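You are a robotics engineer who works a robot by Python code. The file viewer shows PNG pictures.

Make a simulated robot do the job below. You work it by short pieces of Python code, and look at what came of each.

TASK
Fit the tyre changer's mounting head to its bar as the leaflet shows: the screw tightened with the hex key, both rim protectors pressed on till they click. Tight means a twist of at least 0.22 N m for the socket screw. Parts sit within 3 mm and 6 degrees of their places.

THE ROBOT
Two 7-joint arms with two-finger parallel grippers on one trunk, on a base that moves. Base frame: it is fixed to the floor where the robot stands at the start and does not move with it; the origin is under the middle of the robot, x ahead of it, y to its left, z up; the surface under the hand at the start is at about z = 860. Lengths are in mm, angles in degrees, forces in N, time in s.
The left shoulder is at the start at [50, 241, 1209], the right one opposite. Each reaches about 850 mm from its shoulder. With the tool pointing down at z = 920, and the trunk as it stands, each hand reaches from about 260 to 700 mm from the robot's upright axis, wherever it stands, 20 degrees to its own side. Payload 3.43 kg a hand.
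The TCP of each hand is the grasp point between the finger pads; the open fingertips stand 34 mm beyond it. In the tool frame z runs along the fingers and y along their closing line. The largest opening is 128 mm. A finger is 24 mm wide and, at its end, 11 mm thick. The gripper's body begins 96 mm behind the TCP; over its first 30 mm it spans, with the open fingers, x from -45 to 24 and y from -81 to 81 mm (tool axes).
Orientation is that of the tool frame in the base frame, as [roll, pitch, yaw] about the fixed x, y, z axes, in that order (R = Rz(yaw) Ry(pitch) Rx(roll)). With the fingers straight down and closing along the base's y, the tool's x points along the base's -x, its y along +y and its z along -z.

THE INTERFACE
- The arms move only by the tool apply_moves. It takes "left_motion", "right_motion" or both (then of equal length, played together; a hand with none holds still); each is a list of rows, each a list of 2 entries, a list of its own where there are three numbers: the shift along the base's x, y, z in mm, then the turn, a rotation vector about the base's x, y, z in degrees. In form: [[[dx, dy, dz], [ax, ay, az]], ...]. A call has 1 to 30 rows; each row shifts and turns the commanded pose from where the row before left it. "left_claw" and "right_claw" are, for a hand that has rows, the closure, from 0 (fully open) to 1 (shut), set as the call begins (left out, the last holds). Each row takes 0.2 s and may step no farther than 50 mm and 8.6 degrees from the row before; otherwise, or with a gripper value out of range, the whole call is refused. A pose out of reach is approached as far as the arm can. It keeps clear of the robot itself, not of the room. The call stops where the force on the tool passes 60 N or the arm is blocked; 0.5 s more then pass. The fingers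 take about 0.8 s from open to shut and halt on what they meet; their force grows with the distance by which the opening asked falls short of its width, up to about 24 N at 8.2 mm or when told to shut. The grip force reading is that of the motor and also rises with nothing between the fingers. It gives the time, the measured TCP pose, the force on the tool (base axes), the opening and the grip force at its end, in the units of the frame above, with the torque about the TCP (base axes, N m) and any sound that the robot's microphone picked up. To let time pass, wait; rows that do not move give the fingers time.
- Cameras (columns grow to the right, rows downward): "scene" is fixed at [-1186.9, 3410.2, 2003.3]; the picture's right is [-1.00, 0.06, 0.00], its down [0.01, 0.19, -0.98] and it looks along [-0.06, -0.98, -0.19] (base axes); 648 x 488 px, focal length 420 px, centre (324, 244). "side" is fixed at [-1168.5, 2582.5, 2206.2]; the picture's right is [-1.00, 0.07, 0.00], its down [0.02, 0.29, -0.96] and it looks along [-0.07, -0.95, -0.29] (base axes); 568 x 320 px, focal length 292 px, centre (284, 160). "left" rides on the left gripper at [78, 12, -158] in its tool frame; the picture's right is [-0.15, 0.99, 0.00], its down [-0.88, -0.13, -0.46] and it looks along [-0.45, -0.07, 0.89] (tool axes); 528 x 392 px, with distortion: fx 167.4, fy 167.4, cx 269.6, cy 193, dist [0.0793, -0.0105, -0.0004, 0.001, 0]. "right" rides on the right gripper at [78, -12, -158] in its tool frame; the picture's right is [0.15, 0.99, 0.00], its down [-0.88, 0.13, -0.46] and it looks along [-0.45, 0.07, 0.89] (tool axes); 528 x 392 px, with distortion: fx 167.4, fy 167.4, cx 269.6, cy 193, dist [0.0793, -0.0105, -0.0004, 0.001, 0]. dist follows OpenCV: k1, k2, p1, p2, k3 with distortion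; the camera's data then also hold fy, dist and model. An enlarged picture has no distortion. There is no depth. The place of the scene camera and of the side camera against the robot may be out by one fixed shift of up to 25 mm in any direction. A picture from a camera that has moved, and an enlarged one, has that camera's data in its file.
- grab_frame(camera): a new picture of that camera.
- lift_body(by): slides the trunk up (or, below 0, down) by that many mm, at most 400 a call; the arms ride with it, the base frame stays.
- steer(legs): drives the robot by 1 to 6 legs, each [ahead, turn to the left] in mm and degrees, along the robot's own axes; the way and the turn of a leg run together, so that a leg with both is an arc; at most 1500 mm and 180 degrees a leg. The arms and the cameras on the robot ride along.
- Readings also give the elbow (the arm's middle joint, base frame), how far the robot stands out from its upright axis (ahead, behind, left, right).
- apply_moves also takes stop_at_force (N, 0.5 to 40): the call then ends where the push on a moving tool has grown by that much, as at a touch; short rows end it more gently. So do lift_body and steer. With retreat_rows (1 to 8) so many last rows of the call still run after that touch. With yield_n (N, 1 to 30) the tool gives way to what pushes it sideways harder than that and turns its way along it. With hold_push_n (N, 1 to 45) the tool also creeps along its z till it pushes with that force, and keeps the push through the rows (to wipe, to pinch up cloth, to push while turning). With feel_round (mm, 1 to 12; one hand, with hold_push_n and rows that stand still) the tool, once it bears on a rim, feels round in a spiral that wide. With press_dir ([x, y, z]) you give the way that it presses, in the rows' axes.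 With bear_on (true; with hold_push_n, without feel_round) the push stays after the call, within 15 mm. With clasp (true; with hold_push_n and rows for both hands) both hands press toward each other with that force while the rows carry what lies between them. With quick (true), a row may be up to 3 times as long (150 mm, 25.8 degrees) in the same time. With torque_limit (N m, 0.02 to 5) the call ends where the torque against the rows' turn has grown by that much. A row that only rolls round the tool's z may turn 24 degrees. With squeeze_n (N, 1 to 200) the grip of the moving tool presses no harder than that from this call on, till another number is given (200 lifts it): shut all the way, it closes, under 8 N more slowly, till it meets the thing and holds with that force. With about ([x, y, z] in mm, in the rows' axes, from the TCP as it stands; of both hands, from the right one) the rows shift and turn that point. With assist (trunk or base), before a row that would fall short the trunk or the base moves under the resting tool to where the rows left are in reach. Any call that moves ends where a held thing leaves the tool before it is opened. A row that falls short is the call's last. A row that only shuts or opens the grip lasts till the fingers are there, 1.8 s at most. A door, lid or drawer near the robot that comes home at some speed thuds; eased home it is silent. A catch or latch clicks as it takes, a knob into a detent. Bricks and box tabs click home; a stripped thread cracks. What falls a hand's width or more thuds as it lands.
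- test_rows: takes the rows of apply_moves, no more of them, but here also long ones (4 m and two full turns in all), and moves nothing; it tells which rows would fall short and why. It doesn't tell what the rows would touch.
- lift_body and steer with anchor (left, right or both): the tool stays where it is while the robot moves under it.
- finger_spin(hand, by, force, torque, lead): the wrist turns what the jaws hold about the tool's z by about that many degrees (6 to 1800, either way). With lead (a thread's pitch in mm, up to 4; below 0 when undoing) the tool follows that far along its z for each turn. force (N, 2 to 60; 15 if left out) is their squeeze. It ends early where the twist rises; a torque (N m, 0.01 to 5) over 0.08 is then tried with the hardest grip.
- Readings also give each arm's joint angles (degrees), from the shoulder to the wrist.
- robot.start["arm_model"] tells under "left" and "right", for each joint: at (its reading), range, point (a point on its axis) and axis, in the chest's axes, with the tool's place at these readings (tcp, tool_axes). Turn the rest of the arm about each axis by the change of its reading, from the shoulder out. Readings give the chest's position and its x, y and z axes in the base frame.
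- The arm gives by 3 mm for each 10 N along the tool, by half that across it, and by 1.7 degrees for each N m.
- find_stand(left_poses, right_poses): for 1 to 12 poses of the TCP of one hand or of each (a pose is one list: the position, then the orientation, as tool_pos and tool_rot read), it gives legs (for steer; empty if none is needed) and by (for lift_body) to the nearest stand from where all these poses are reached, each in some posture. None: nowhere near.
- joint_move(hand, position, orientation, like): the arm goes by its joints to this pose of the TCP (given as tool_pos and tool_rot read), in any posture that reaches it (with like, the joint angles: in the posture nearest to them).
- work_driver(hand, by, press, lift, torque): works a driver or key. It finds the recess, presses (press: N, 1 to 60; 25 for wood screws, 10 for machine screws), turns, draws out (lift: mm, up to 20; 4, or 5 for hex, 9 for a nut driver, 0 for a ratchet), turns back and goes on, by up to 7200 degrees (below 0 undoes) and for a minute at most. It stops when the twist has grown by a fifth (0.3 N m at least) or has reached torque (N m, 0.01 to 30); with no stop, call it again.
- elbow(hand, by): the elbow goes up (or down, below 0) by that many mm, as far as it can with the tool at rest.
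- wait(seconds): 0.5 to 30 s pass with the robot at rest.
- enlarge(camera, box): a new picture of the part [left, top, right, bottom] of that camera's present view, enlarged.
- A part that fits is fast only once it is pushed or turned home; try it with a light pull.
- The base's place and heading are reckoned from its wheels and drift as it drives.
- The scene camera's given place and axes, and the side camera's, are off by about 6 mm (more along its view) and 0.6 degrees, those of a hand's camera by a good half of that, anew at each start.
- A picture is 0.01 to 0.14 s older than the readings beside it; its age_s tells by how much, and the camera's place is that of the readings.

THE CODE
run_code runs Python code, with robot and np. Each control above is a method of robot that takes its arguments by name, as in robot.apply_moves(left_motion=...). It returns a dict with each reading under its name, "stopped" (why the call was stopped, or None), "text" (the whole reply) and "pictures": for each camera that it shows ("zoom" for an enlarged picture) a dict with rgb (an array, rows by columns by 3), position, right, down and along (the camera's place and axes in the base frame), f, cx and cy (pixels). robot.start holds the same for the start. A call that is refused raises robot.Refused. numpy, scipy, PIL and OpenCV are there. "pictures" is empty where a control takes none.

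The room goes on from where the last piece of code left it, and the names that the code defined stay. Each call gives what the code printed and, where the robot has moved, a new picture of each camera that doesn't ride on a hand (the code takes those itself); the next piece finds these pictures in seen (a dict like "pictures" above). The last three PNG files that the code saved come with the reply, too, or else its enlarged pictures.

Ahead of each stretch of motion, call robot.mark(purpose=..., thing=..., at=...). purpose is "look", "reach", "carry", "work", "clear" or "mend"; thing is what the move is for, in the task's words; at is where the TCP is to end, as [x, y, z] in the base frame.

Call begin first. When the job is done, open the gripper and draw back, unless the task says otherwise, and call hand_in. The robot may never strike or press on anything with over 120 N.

Request:
begin()

```text
The code runs in /workdir/runs/start0.
clock: 0.0
left_tool_pos: [370.5, 44.8, 1223.6]
left_tool_rot: [179.9, 0.0, -179.9]
left_contact_force: [0.0, -0.3, -1.0]
left_torque: [-0.02, 0.01, -0.01]
left_opening: 127.9
left_gripper_force: 0.1
left_joint angles: [117.6, 18.3, -76.6, 92.2, 118.7, -109.2, 82.1]
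left_elbow: [313.6, 319.5, 1352.4]
right_tool_pos: [374.9, -231.3, 1191.8]
right_tool_rot: [180.0, 0.0, 179.9]
right_contact_force: [0.7, -0.4, -0.3]
right_torque: [-0.01, -0.02, 0.0]
right_opening: 128.0
right_gripper_force: 0.0
right_joint angles: [-29.6, 134.2, 56.1, 107.5, 130.7, -92.7, 50.4]
right_elbow: [169.1, -453.3, 1403.8]
trunk travel left (down, up): [-380.0, 21.0]
robot x, y, heading: [1.8, 0.0, 0.2]
stands out: [423.0, 280.0, 383.0, 524.0]
chest position: [0.1, -0.0, 1209.4]
chest axes: [[1.0, 0.0, 0.0], [0.0, 1.0, 0.0], [0.0, 0.0, 1.0]]
at 0 s; pictures: scene, side
```

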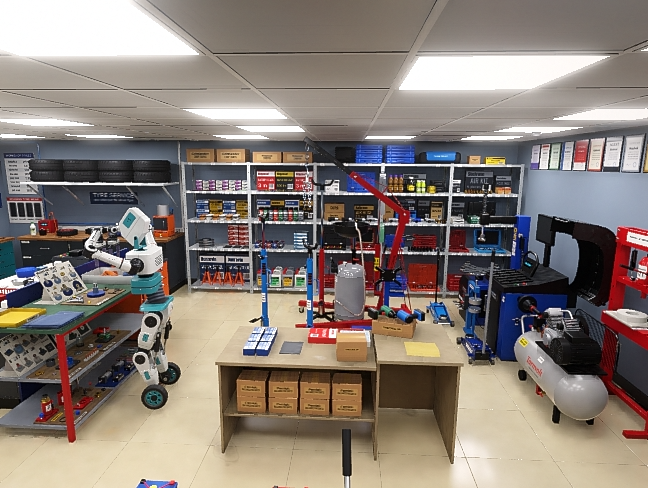

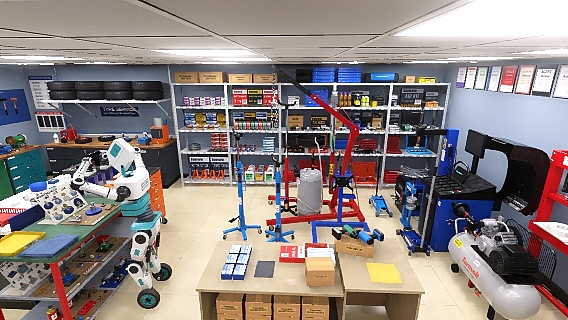

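```python
from PIL import Image
def save(p,name,scale=1):
    im=Image.fromarray(np.asarray(p['rgb']).astype(np.uint8))
    if scale!=1: im=im.resize((int(im.width*scale),int(im.height*scale)),Image.LANCZOS)
    im.save(name)
L0=robot.grab_frame(camera='left'); R0=robot.grab_frame(camera='right')
print(L0['text']); print(L0['pictures'].keys()); print({k:v for k,v in L0['pictures']['left'].items() if k!='rgb'})
save(L0['pictures']['left'],'l0.png',2); save(R0['pictures']['right'],'r0.png',2)
z=robot.enlarge(camera='side',box=[0,150,160,270]); save(z['pictures']['zoom'],'z0.png')
print(z['text']); print({k:(v if k!='rgb' else v.shape) for k,v in z['pictures']['zoom'].items()})
print(robot.start['arm_model'])
```

```text
taken
dict_keys(['left'])
{'position': array([ 292.4,   55. , 1381. ]), 'right': array([ 0.1447,  0.9895, -0.0018]), 'down': array([ 0.8814, -0.128 ,  0.4547]), 'along': array([ 0.4497, -0.0675, -0.8907]), 'f': 167.4, 'cx': 269.6, 'cy': 193.0, 'fy': 167.4, 'dist': array([ 0.0793, -0.0105, -0.0004,  0.001 ,  0.    ]), 'model': 'radial', 'age_s': 0.126}
2.67 times; it has an f, cx and cy of its own
{'position': array([-1168.5,  2582.5,  2206.2]), 'right': array([-0.9972,  0.0749,  0.    ]), 'down': array([ 0.0217,  0.2888, -0.9571]), 'along': array([-0.0717, -0.9544, -0.2896]), 'f': 778.5, 'cx': 757.3, 'cy': 26.7, 'age_s': 0.127, 'rgb': (320, 568, 3)}
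{'left': {'at': [117.57, 18.27, -76.61, 92.24, 118.66, -109.17, 82.14], 'range': [[-66.0, 170.0], [-23.0, 147.0], [-147.0, 147.0], [2.0, 144.0], [-164.0, 164.0], [-115.0, 115.0], [-172.0, 172.0]], 'point': [[50.0, 176.7, 0.0], [50.0, 241.1, 0.0], [128.3, 270.3, 40.9], [314.2, 319.9, 143.2], [343.7, 235.6, 183.8], [370.2, 44.8, 250.9], [370.2, 44.8, 195.9]], 'axis': [[0.0, -1.0, 0.0], [-0.4628, 0.0, 0.8864], [-0.8418, -0.3135, -0.4395], [0.5146, -0.2199, -0.8288], [-0.1302, 0.9353, -0.329], [-0.9905, -0.1378, 0.0003], [0.0002, 0.0006, 1.0]], 'slides': [False, False, False, False, False, False, False], 'tcp': [370.2, 44.7, 14.9], 'tool_axes': [[-1.0, -0.001, 0.0002], [-0.001, 1.0, -0.0006], [-0.0002, -0.0006, -1.0]]}, 'right': {'at': [-29.58, 134.25, 56.12, 107.55, 130.7, -92.69, 50.39], 'range': [[-66.0, 170.0], [-23.0, 147.0], [-147.0, 147.0], [2.0, 144.0], [-164.0, 164.0], [-115.0, 115.0], [-172.0, 172.0]], 'point': [[50.0, -176.8, 0.0], [50.0, -241.2, 0.0], [82.0, -307.8, 56.4], [172.4, -451.6, 193.0], [244.9, -388.0, 210.6], [375.1, -231.3, 220.3], [375.1, -231.3, 165.3]], 'axis': [[0.0, -1.0, 0.0], [-0.8697, 0.0, 0.4937], [0.3445, -0.7163, 0.6068], [-0.5249, 0.3889, 0.7571], [0.6382, 0.7684, 0.0478], [0.7692, -0.639, 0.0003], [0.0008, 0.0004, -1.0]], 'slides': [False, False, False, False, False, False, False], 'tcp': [375.3, -231.2, -15.7], 'tool_axes': [[-1.0, 0.0018, -0.0008], [0.0018, 1.0, 0.0004], [0.0008, 0.0004, -1.0]]}}
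at 0 s; pictures: l0.png, r0.png, z0.png
```

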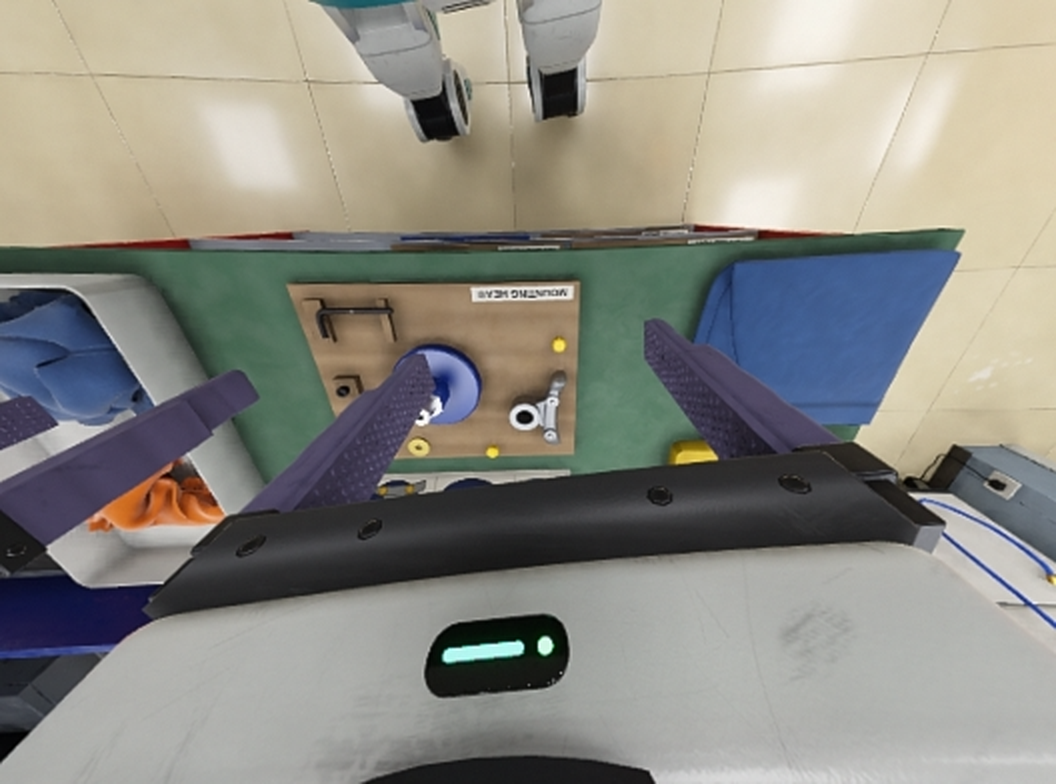

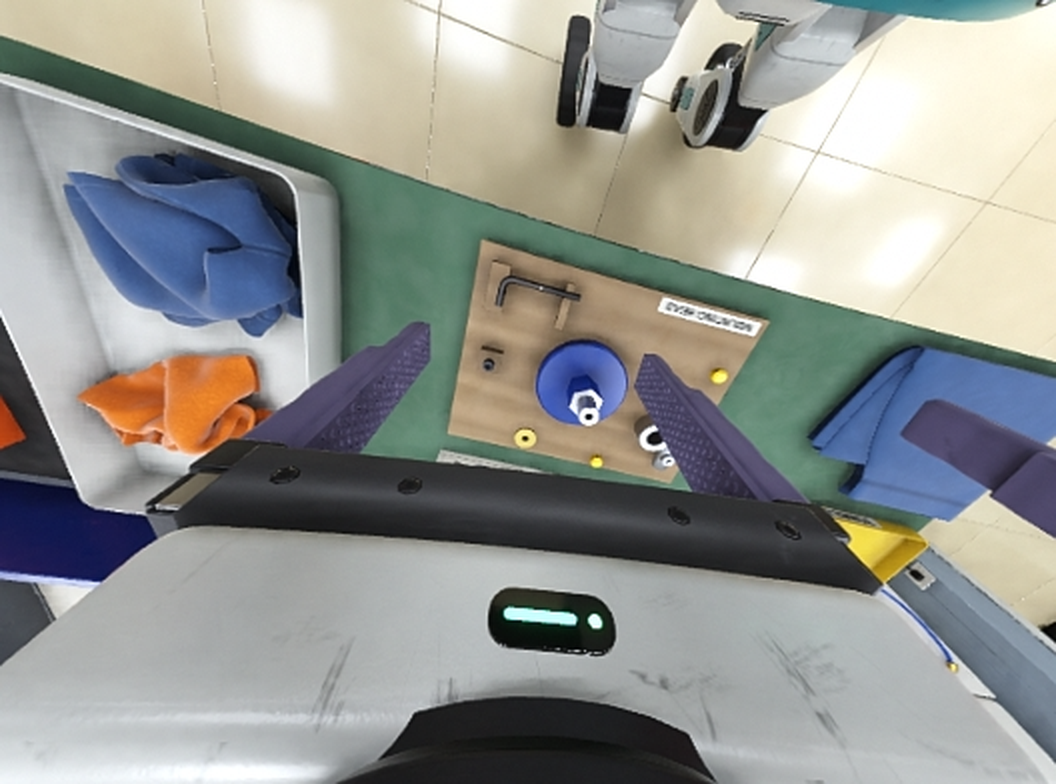

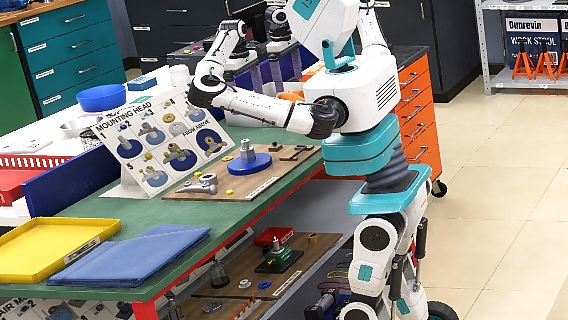

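```python
def zoom(cam,box,name,scale=2):
    z=robot.enlarge(camera=cam,box=box); p=z['pictures']['zoom']; save(p,name,scale); print(z['text']); return p
zs=zoom('side',[15,180,75,228],'z1.png')
zc=zoom('scene',[30,255,95,308],'z2.png')
zl=zoom('left',[135,130,305,258],'z3.png')
```

```text
6.67 times; it has an f, cx and cy of its own
9.21 times; it has an f, cx and cy of its own
3.11 times; it has an f, cx and cy of its own
at 0 s; pictures: z1.png, z2.png, z3.png
```

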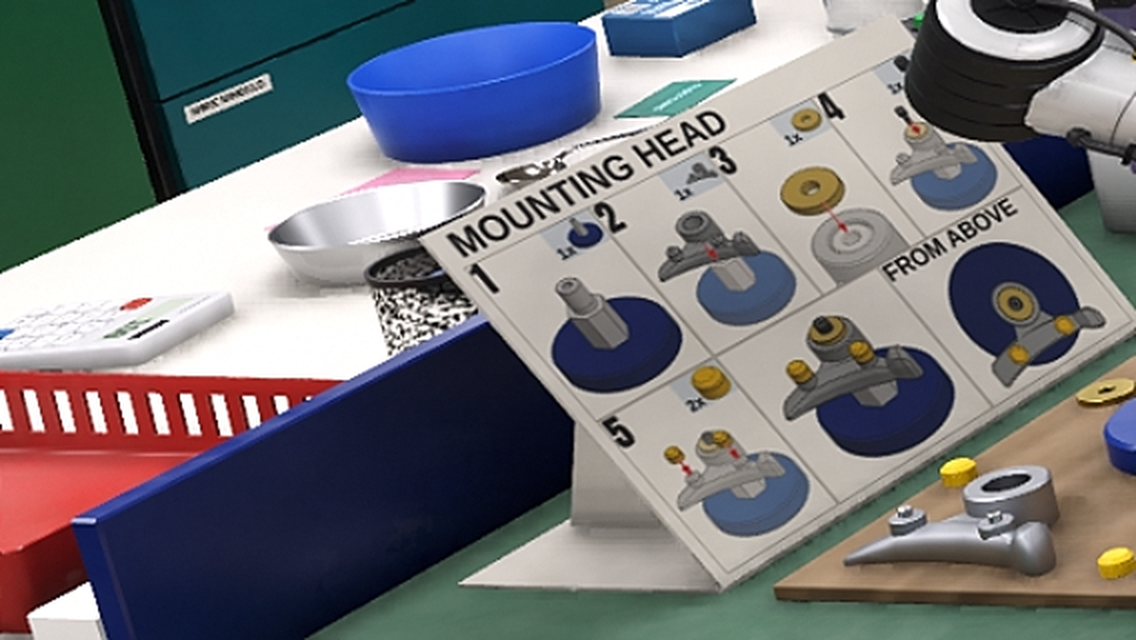

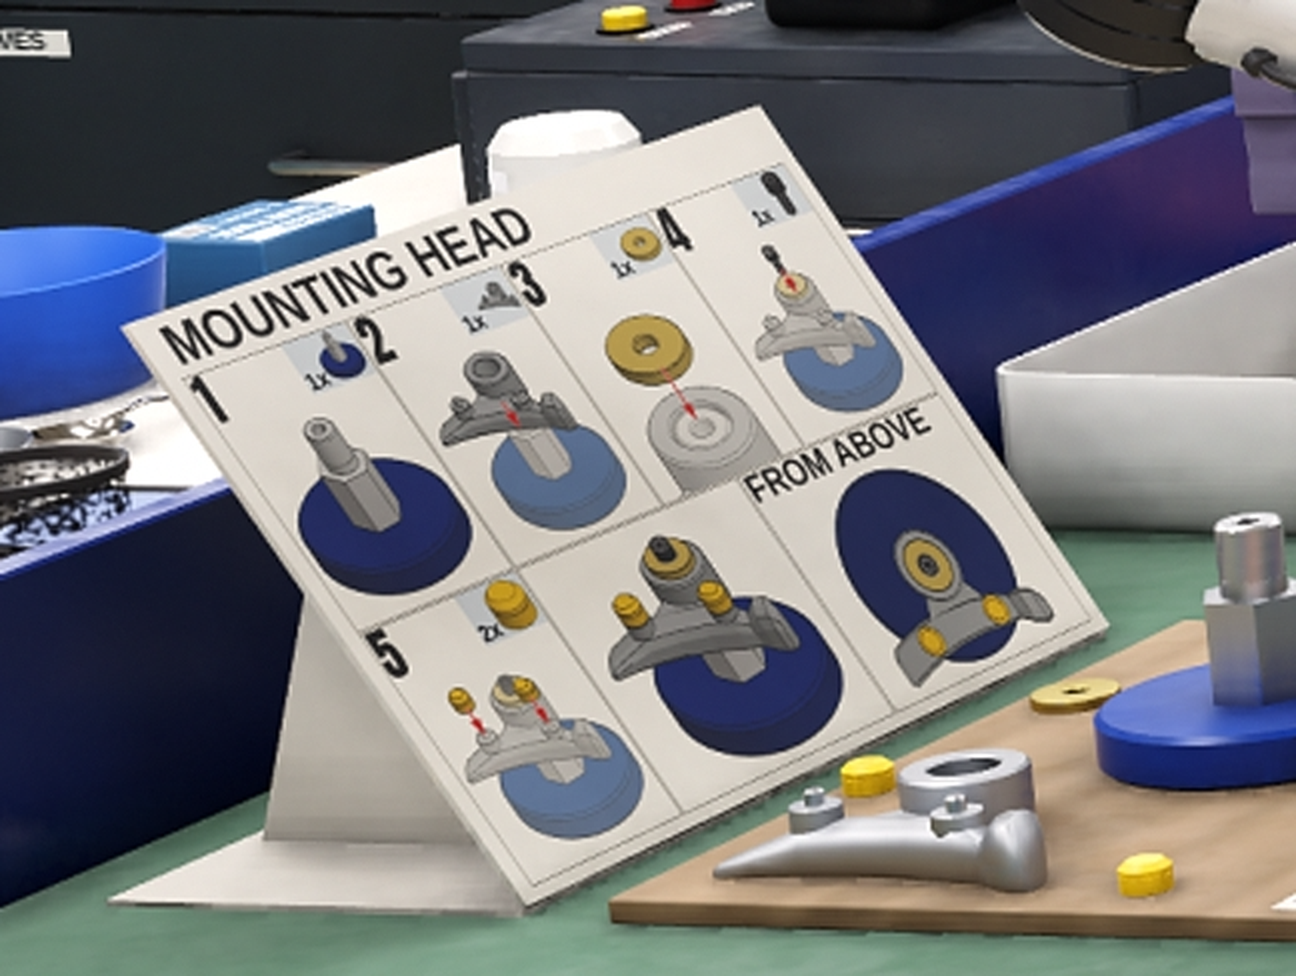

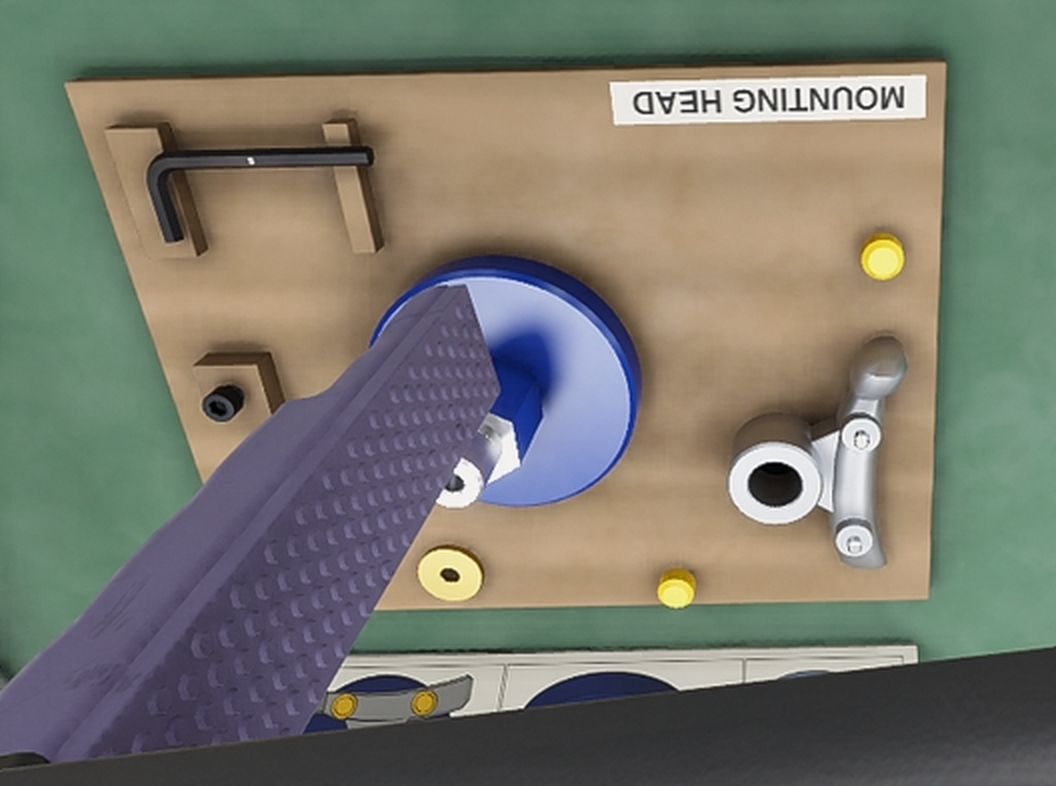

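```python
zc2=zoom('scene',[62,275,122,311],'z1.png')
zs2=zoom('side',[55,195,120,232],'z2.png')
zr=zoom('right',[215,112,395,247],'z3.png')
```

```text
10.80 times; it has an f, cx and cy of its own
8.65 times; it has an f, cx and cy of its own
2.96 times; it has an f, cx and cy of its own
at 0 s; pictures: z1.png, z2.png, z3.png
```

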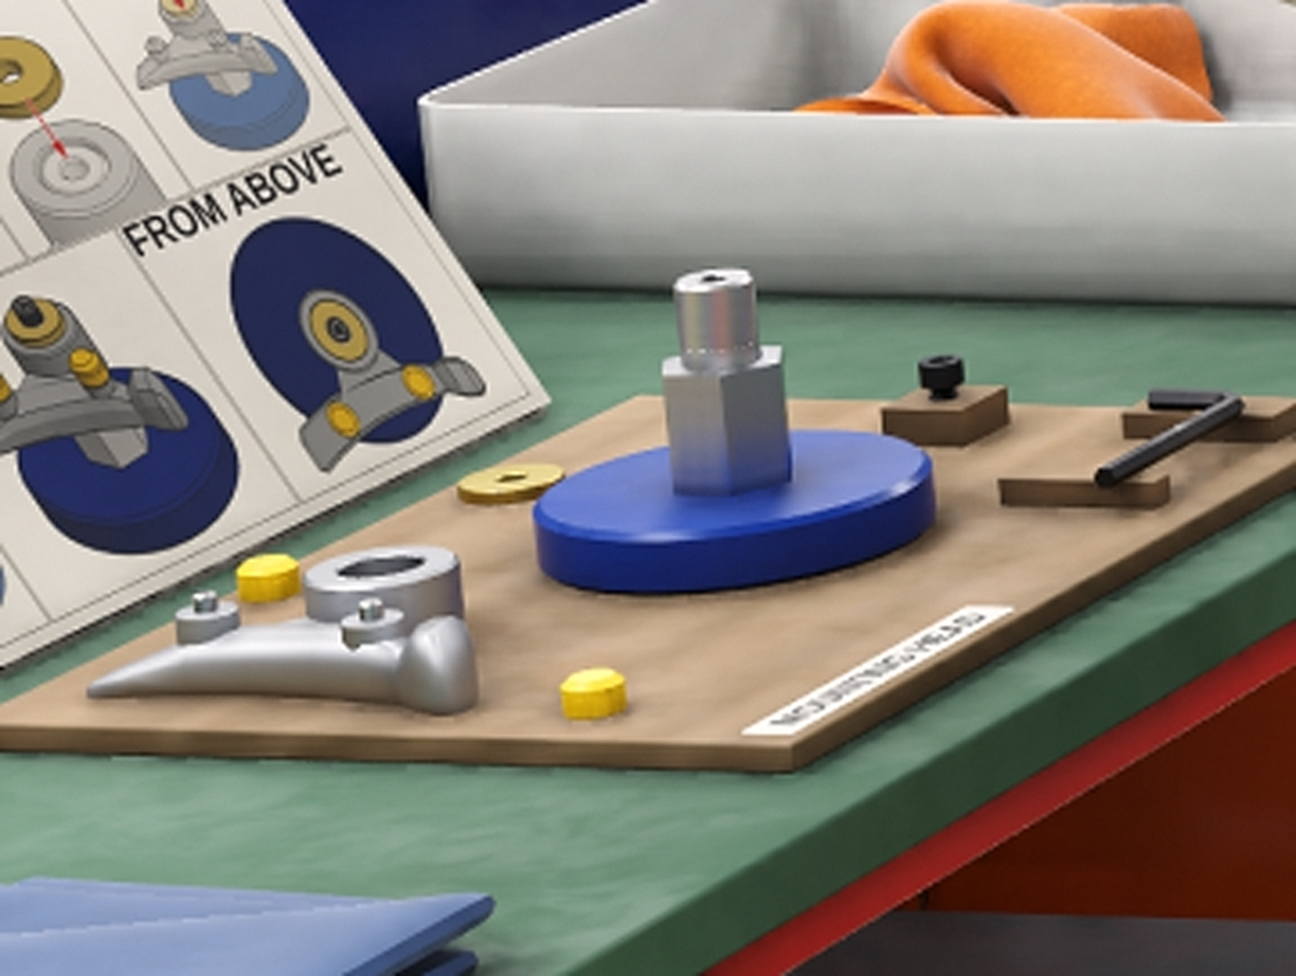

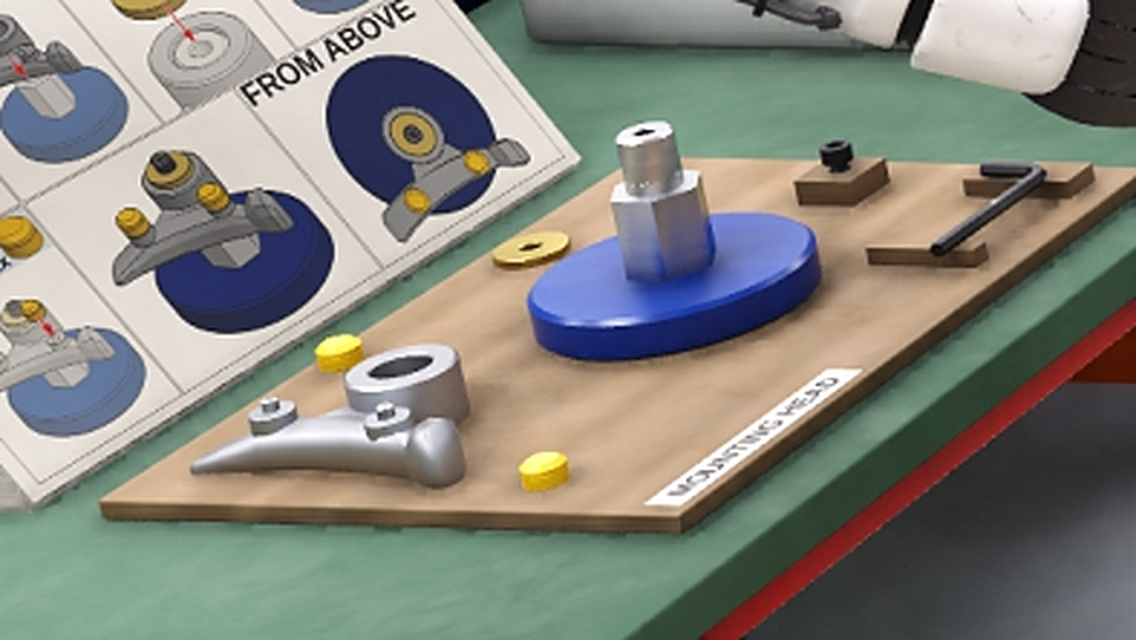

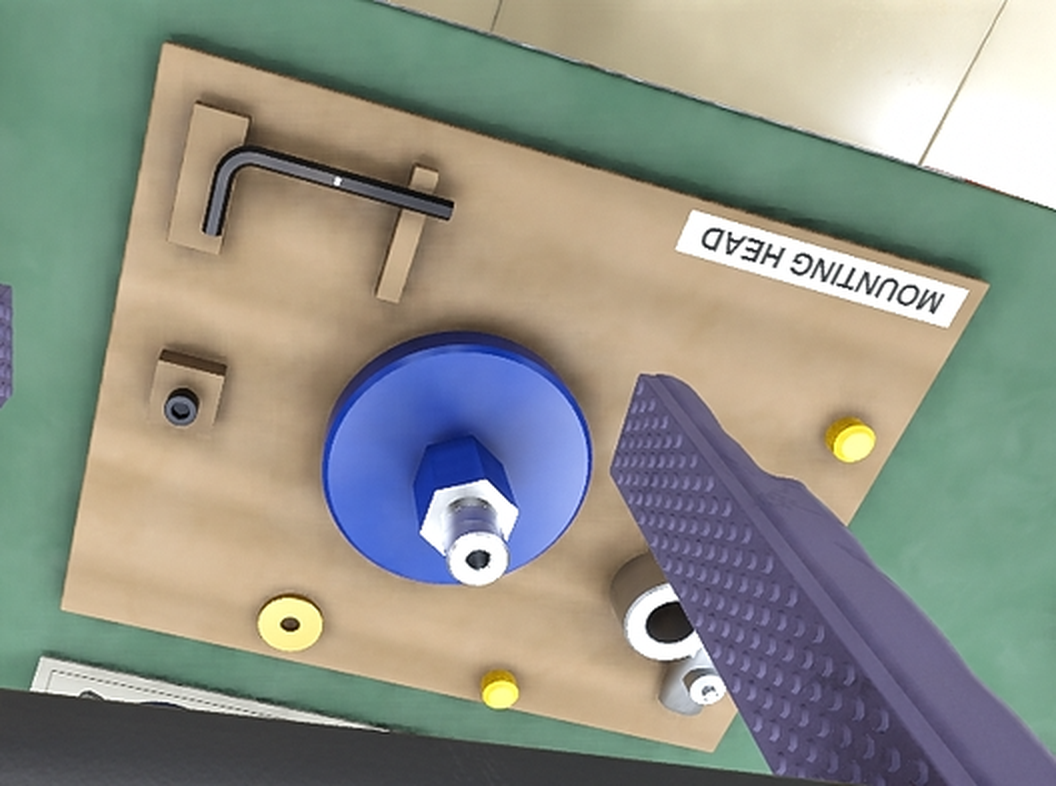

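```python
import cv2
from scipy.spatial.transform import Rotation as Rot
def ray(p,u,v,s=1):
    # u,v in picture scaled by s
    u=(u+0.5)/s-0.5; v=(v+0.5)/s-0.5
    fy=p.get('fy',p['f'])
    if 'dist' in p and p['dist'] is not None:
        K=np.array([[p['f'],0,p['cx']],[0,fy,p['cy']],[0,0,1]])
        x,y=cv2.undistortPoints(np.array([[[u,v]]],float),K,np.array(p['dist'],float))[0,0]
    else:
        x=(u-p['cx'])/p['f']; y=(v-p['cy'])/fy
    d=np.array(p['along'])+x*np.array(p['right'])+y*np.array(p['down'])
    return np.array(p['position'],float), d/np.linalg.norm(d)
def onz(p,u,v,z,s=2):
    o,d=ray(p,u,v,s); return o+d*(z-o[2])/d[2]
def tri(*obs,s=2):
    A=np.zeros((3,3));b=np.zeros(3);rs=[]
    for p,u,v in obs:
        o,d=ray(p,u,v,s); M=np.eye(3)-np.outer(d,d);A+=M;b+=M@o;rs.append((o,M))
    X=np.linalg.solve(A,b); return X.round(1),[round(float(np.linalg.norm(M@(X-o))),1) for o,M in rs]
def proj(p,X,s=1):
    X=np.atleast_2d(np.array(X,float))-np.array(p['position'])
    zc=X@np.array(p['along']); x=X@np.array(p['right'])/zc; y=X@np.array(p['down'])/zc
    if 'dist' in p and p['dist'] is not None:
        k1,k2,p1,p2,k3=p['dist']; r2=x*x+y*y; f=1+k1*r2+k2*r2*r2+k3*r2**3
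        x,y=x*f+2*p1*x*y+p2*(r2+2*x*x), y*f+p1*(r2+2*y*y)+2*p2*x*y
    return (np.stack([x*p['f']+p['cx'],y*p.get('fy',p['f'])+p['cy']],-1)+0.5)*s-0.5
pts={'board c1':((66,81),(164,41)),'board c2':((946,62),(990,285)),'board c3':((928,598),(713,751)),
'washer':((450,574),(290,624)),'prot far':((676,592),(500,692)),'prot near':((883,259),(853,442)),
'bar top':((455,484),(478,559)),'screw':((220,404),(181,409)),'key end':((373,156),(453,210)),'key short':((174,240),(211,234)),'stud far':((855,546),(710,691))}
for k,(a,b) in pts.items(): print(k,tri((zl,*a),(zr,*b)))
print('bar top',tri((zl,455,484),(zr,478,559),(zs2,645,131)), tri((zl,455,484),(zr,478,559),(zc2,713,278)))
print(zl.keys(), zl['f'],zl['cx'],zl['cy'],zl['along'])
```

```text
board c1 (array([ 336.3, -309.3,  882.4]), [1.9, 1.9])
board c2 (array([388.8,  99.4, 877.1]), [2.5, 2.5])
board c3 (array([700.5,  60. , 876.3]), [1.4, 1.4])
washer (array([ 634.7, -216.7,  885.8]), [1.2, 1.2])
prot far (array([664.9, -87.1, 887.8]), [0.9, 0.9])
prot near (array([476.9,  58.6, 887.1]), [1.8, 1.8])
bar top (array([ 517.9, -144.9,  984.4]), [0.4, 0.4])
screw (array([ 496.6, -285.9,  912.1]), [1.7, 1.7])
key end (array([ 387.7, -172.3,  896.7]), [1.4, 1.4])
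key short (array([ 413. , -280. ,  900.2]), [1.8, 1.8])
stud far (array([630.8,  23.5, 909.6]), [0.3, 0.3])
bar top (array([ 509.9, -146.5,  989.4]), [6.3, 4.7, 9.8]) (array([ 523.4, -140.2, 1001.3]), [13.6, 14.9, 27.4])
dict_keys(['position', 'right', 'down', 'along', 'f', 'cx', 'cy', 'age_s', 'rgb']) 521.0 410.3 193.2 [ 0.4497 -0.0675 -0.8907]
at 0 s; pictures: none, as the robot has not moved
```

```python
src=np.float32([[122,326],[759,104],[1110,627],[527,906]])/2
W,H=1500,1050
M=cv2.getPerspectiveTransform(src,np.float32([[0,0],[W,0],[W,H],[0,H]]))
acc=np.mean([robot.enlarge(camera='scene',box=[30,255,95,308])['pictures']['zoom']['rgb'].astype(float) for i in range(2)],0).astype(np.uint8)
Image.fromarray(cv2.warpPerspective(acc,M,(W,H),flags=cv2.INTER_CUBIC)).save('leaf.png')
zr_bar=zoom('right',[260,165,328,216],'z2.png')
zl_head=zoom('left',[236,178,304,229],'z3.png')
```

```text
7.71 times; it has an f, cx and cy of its own
7.72 times; it has an f, cx and cy of its own
at 0 s; pictures: leaf.png, z2.png, z3.png
```

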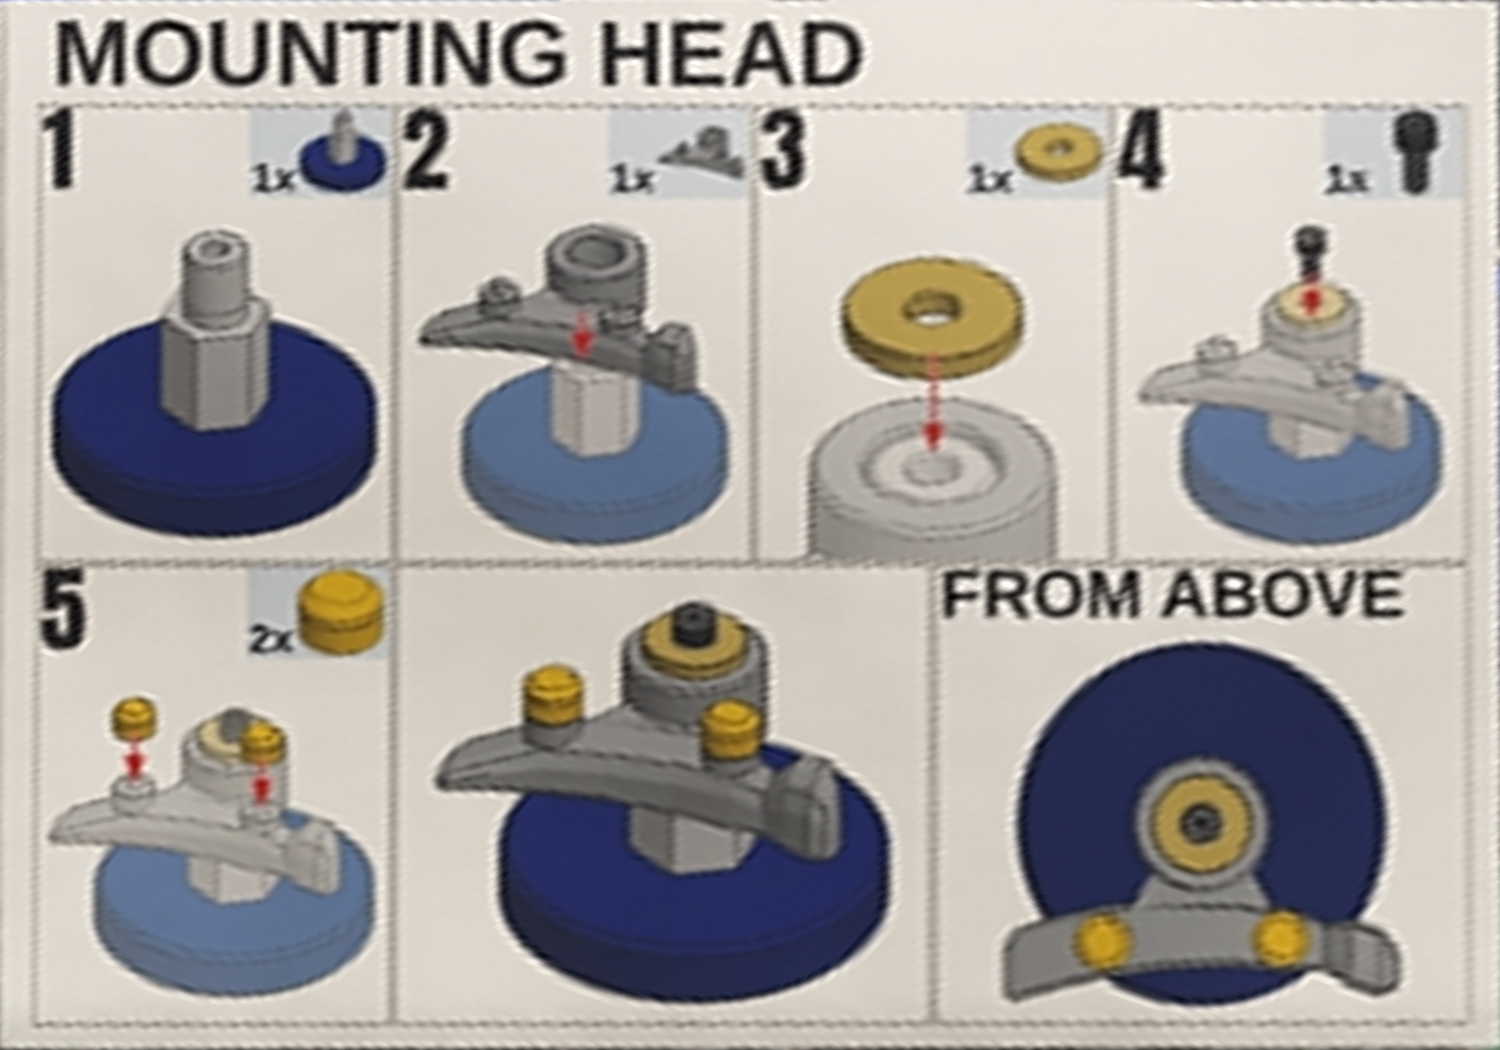

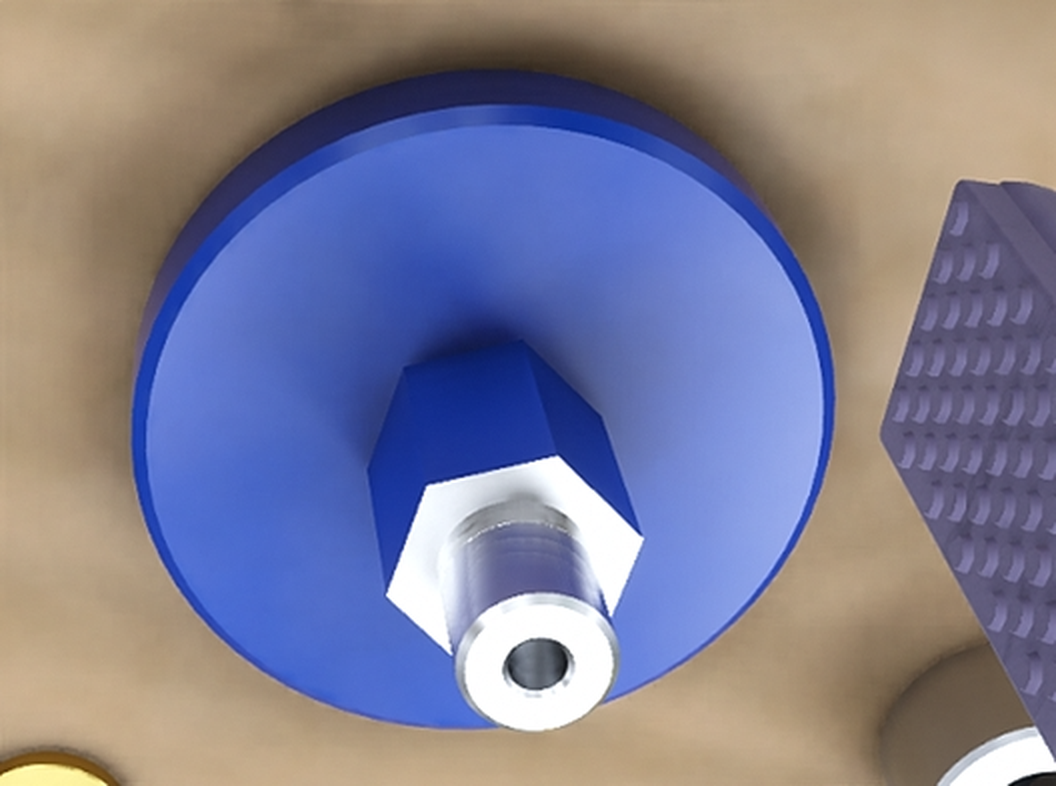

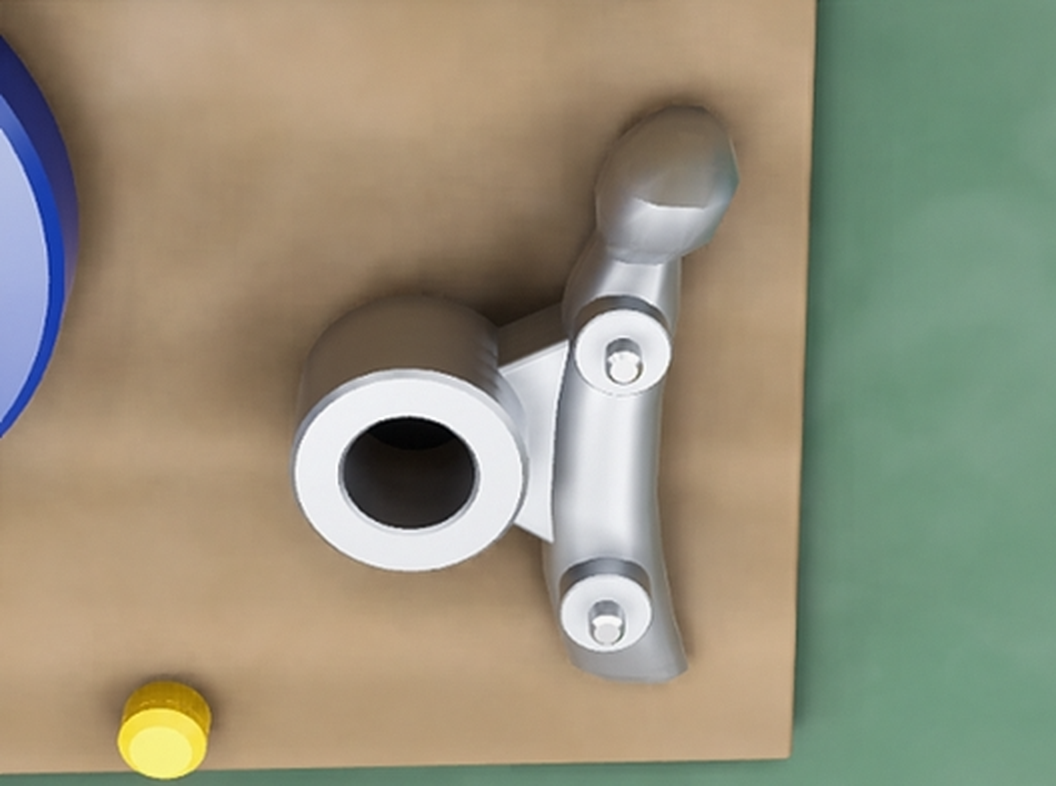

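```python
zr_key=zoom('right',[238,125,298,170],'z1.png')
zr_scr=zoom('right',[222,168,302,228],'z2.png')
zl_key=zoom('left',[146,138,206,183],'z3.png')
zt=955
hv=[onz(zr_bar,*p,zt) for p in [(387,596),(428,486),(557,456),(644,539)]]
print(np.round(hv,1)); c=(hv[0]+hv[3])/2; print(c,[ (round(np.degrees(np.arctan2(*(h-c)[[1,0]])),1),round(np.linalg.norm(h-c),1)) for h in hv])
b=[onz(zr,*p,870) for p in [(164,41),(990,285),(713,751),(61,608)]]; print(np.round(b,1))
b=[onz(zl,*p,870) for p in [(66,81),(946,62),(928,598)]]; print(np.round(b,1))
```

```text
8.84 times; it has an f, cx and cy of its own
6.56 times; it has an f, cx and cy of its own
8.86 times; it has an f, cx and cy of its own
[[ 526.  -166.6  955. ]
 [ 503.  -163.6  955. ]
 [ 494.  -142.6  955. ]
 [ 508.  -123.8  955. ]]
[ 517.01156381 -145.22566084  955.        ] [(np.float64(-67.2), np.float64(23.2)), (np.float64(-127.3), np.float64(23.1)), (np.float64(173.4), np.float64(23.2)), (np.float64(112.8), np.float64(23.2))]
[[ 339.3 -311.1  870. ]
 [ 392.7  104.8  870. ]
 [ 707.8   64.5  870. ]
 [ 655.3 -350.9  870. ]]
[[ 335.4 -318.2  870. ]
 [ 387.5  100.   870. ]
 [ 703.8   60.2  870. ]]
at 0 s; pictures: z1.png, z2.png, z3.png
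```

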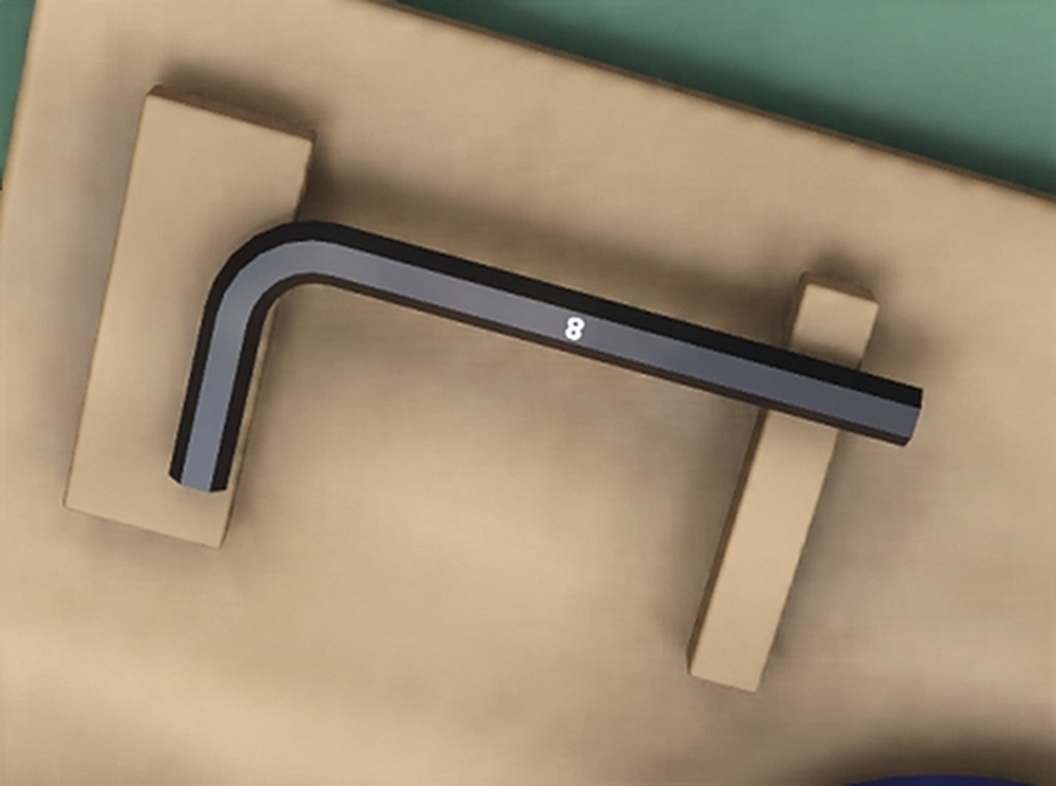

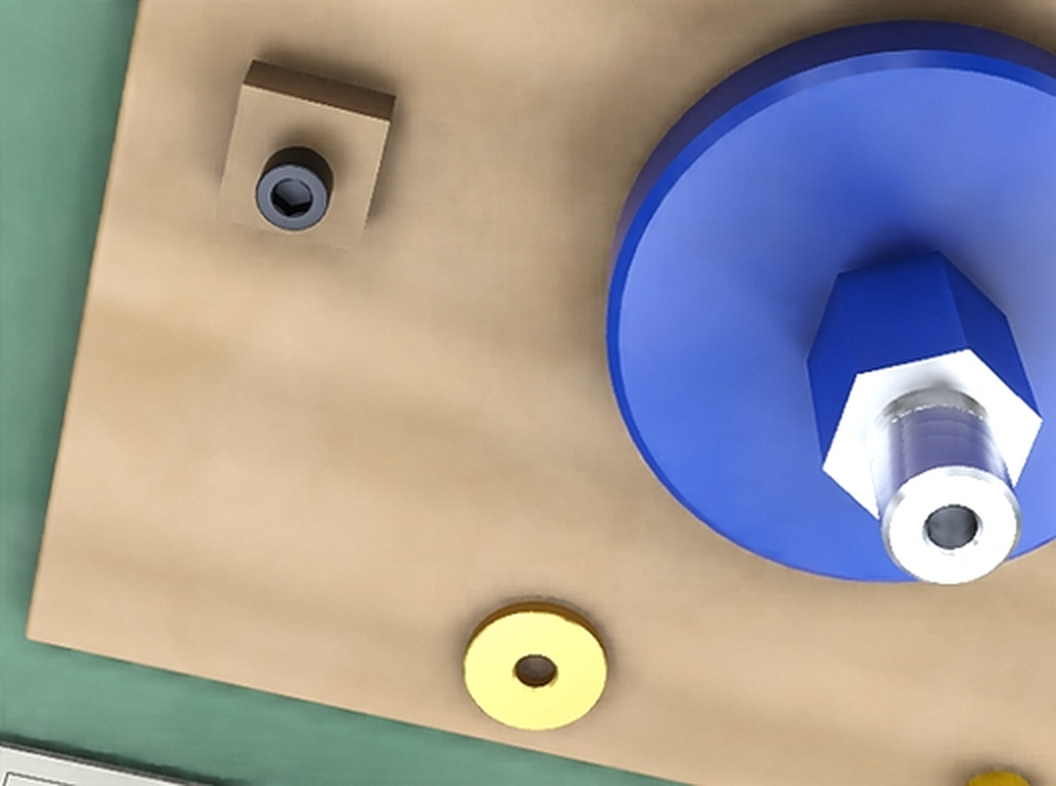

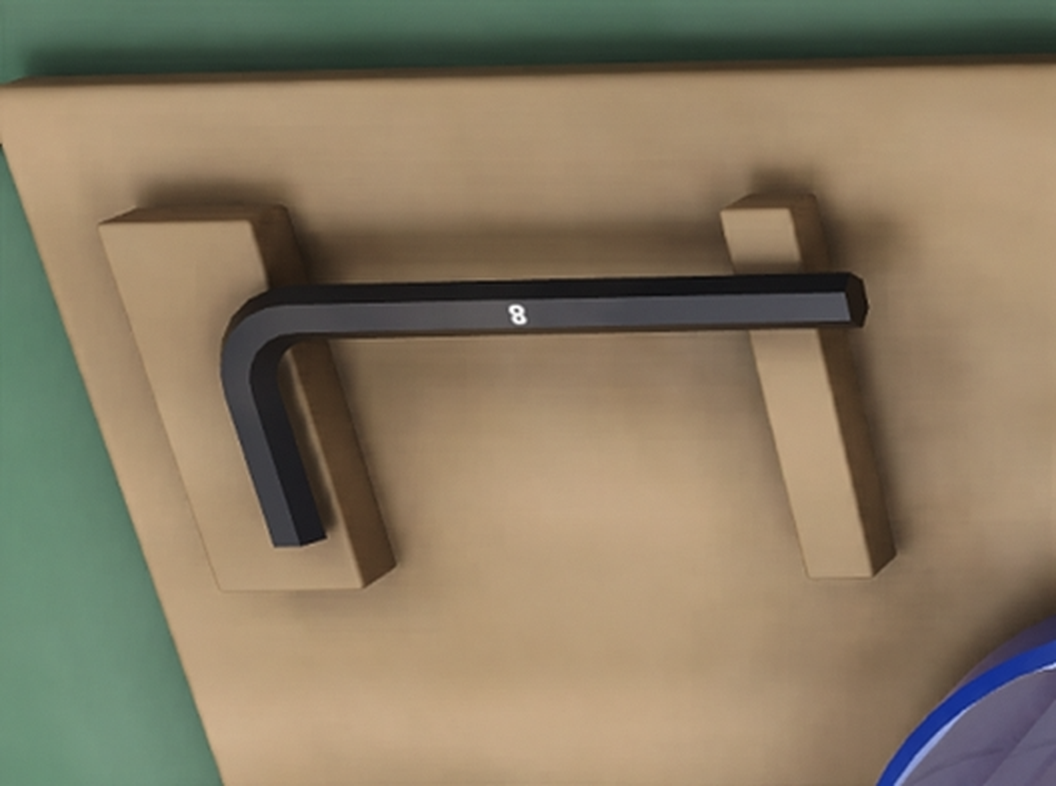

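```python
from PIL import ImageDraw
def ray(p,u,v,s=1):
    u=u/s; v=v/s
    fy=p.get('fy',p['f'])
    if p.get('dist') is not None:
        K=np.array([[p['f'],0,p['cx']],[0,fy,p['cy']],[0,0,1]])
        x,y=cv2.undistortPoints(np.array([[[u,v]]],float),K,np.array(p['dist'],float))[0,0]
    else:
        x=(u-p['cx'])/p['f']; y=(v-p['cy'])/fy
    d=np.array(p['along'])+x*np.array(p['right'])+y*np.array(p['down'])
    return np.array(p['position'],float), d/np.linalg.norm(d)
def proj(p,X,s=1):
    X=np.atleast_2d(np.array(X,float))-np.array(p['position'])
    zc=X@np.array(p['along']); x=X@np.array(p['right'])/zc; y=X@np.array(p['down'])/zc
    if p.get('dist') is not None:
        k1,k2,p1,p2,k3=p['dist']; r2=x*x+y*y; f=1+k1*r2+k2*r2*r2+k3*r2**3
        x,y=x*f+2*p1*x*y+p2*(r2+2*x*x), y*f+p1*(r2+2*y*y)+2*p2*x*y
    return np.stack([x*p['f']+p['cx'],y*p.get('fy',p['f'])+p['cy']],-1)*s
ST=dict(robot.start)
print(list(ST.keys()))
def pose(h,st=None):
    st=st or ST
    return np.array(st[h+'_tool_pos'],float), Rot.from_euler('xyz',st[h+'_tool_rot'],degrees=True).as_matrix()
def overlay(p,name,pts,s=2,col='red',lines=None):
    im=Image.fromarray(np.asarray(p['rgb']).astype(np.uint8)); im=im.resize((im.width*s,im.height*s),Image.LANCZOS); d=ImageDraw.Draw(im)
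    if pts is not None and len(pts):
        for u,v in proj(p,pts,s): d.line([u-5,v,u+5,v],fill=col); d.line([u,v-5,u,v+5],fill=col)
    for l in (lines or []):
        d.line([tuple(q-0.5) for q in proj(p,l,s)],fill=col)
    im.save(name); return im
fz={}
for h,P in (('left',L0),('right',R0)):
    t,R=pose(h); ims=[]
    for sg in (-1,1):
        tips=np.array([[x,sg*64,34] for x in (-12,12)])@R.T+t
        c=proj(P['pictures'][h],tips).mean(0)
        p=robot.enlarge(camera=h,box=[int(c[0]-40),int(c[1]-30),int(c[0]+40),int(c[1]+30)])['pictures']['zoom']; fz[h,sg]=p
        ims.append(overlay(p,'tmp.png',tips)); print(h,sg,proj(p,tips,2).round(1))
    im=Image.new('RGB',(2112,786)); im.paste(ims[0],(0,0)); im.paste(ims[1],(1056,0)); im.save(h+'_f.png')
import os; os.remove('tmp.png')
```

```text
['stopped', 'text', 'clock', 'left_tool_pos', 'left_tool_rot', 'left_contact_force', 'left_torque', 'left_opening', 'left_gripper_force', 'left_joint angles', 'left_elbow', 'right_tool_pos', 'right_tool_rot', 'right_contact_force', 'right_torque', 'right_opening', 'right_gripper_force', 'right_joint angles', 'right_elbow', 'trunk travel left (down, up)', 'robot x, y, heading', 'stands out', 'chest position', 'chest axes', 'pictures', 'arm_model']
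left -1 [[557.9 516.3]
 [488.2 290.7]]
left 1 [[536.8 524.8]
 [536.4 278.4]]
right -1 [[525.2 515.9]
 [525.8 271.6]]
right 1 [[502.3 505.4]
 [570.9 281. ]]
at 0 s; pictures: none, as the robot has not moved
```

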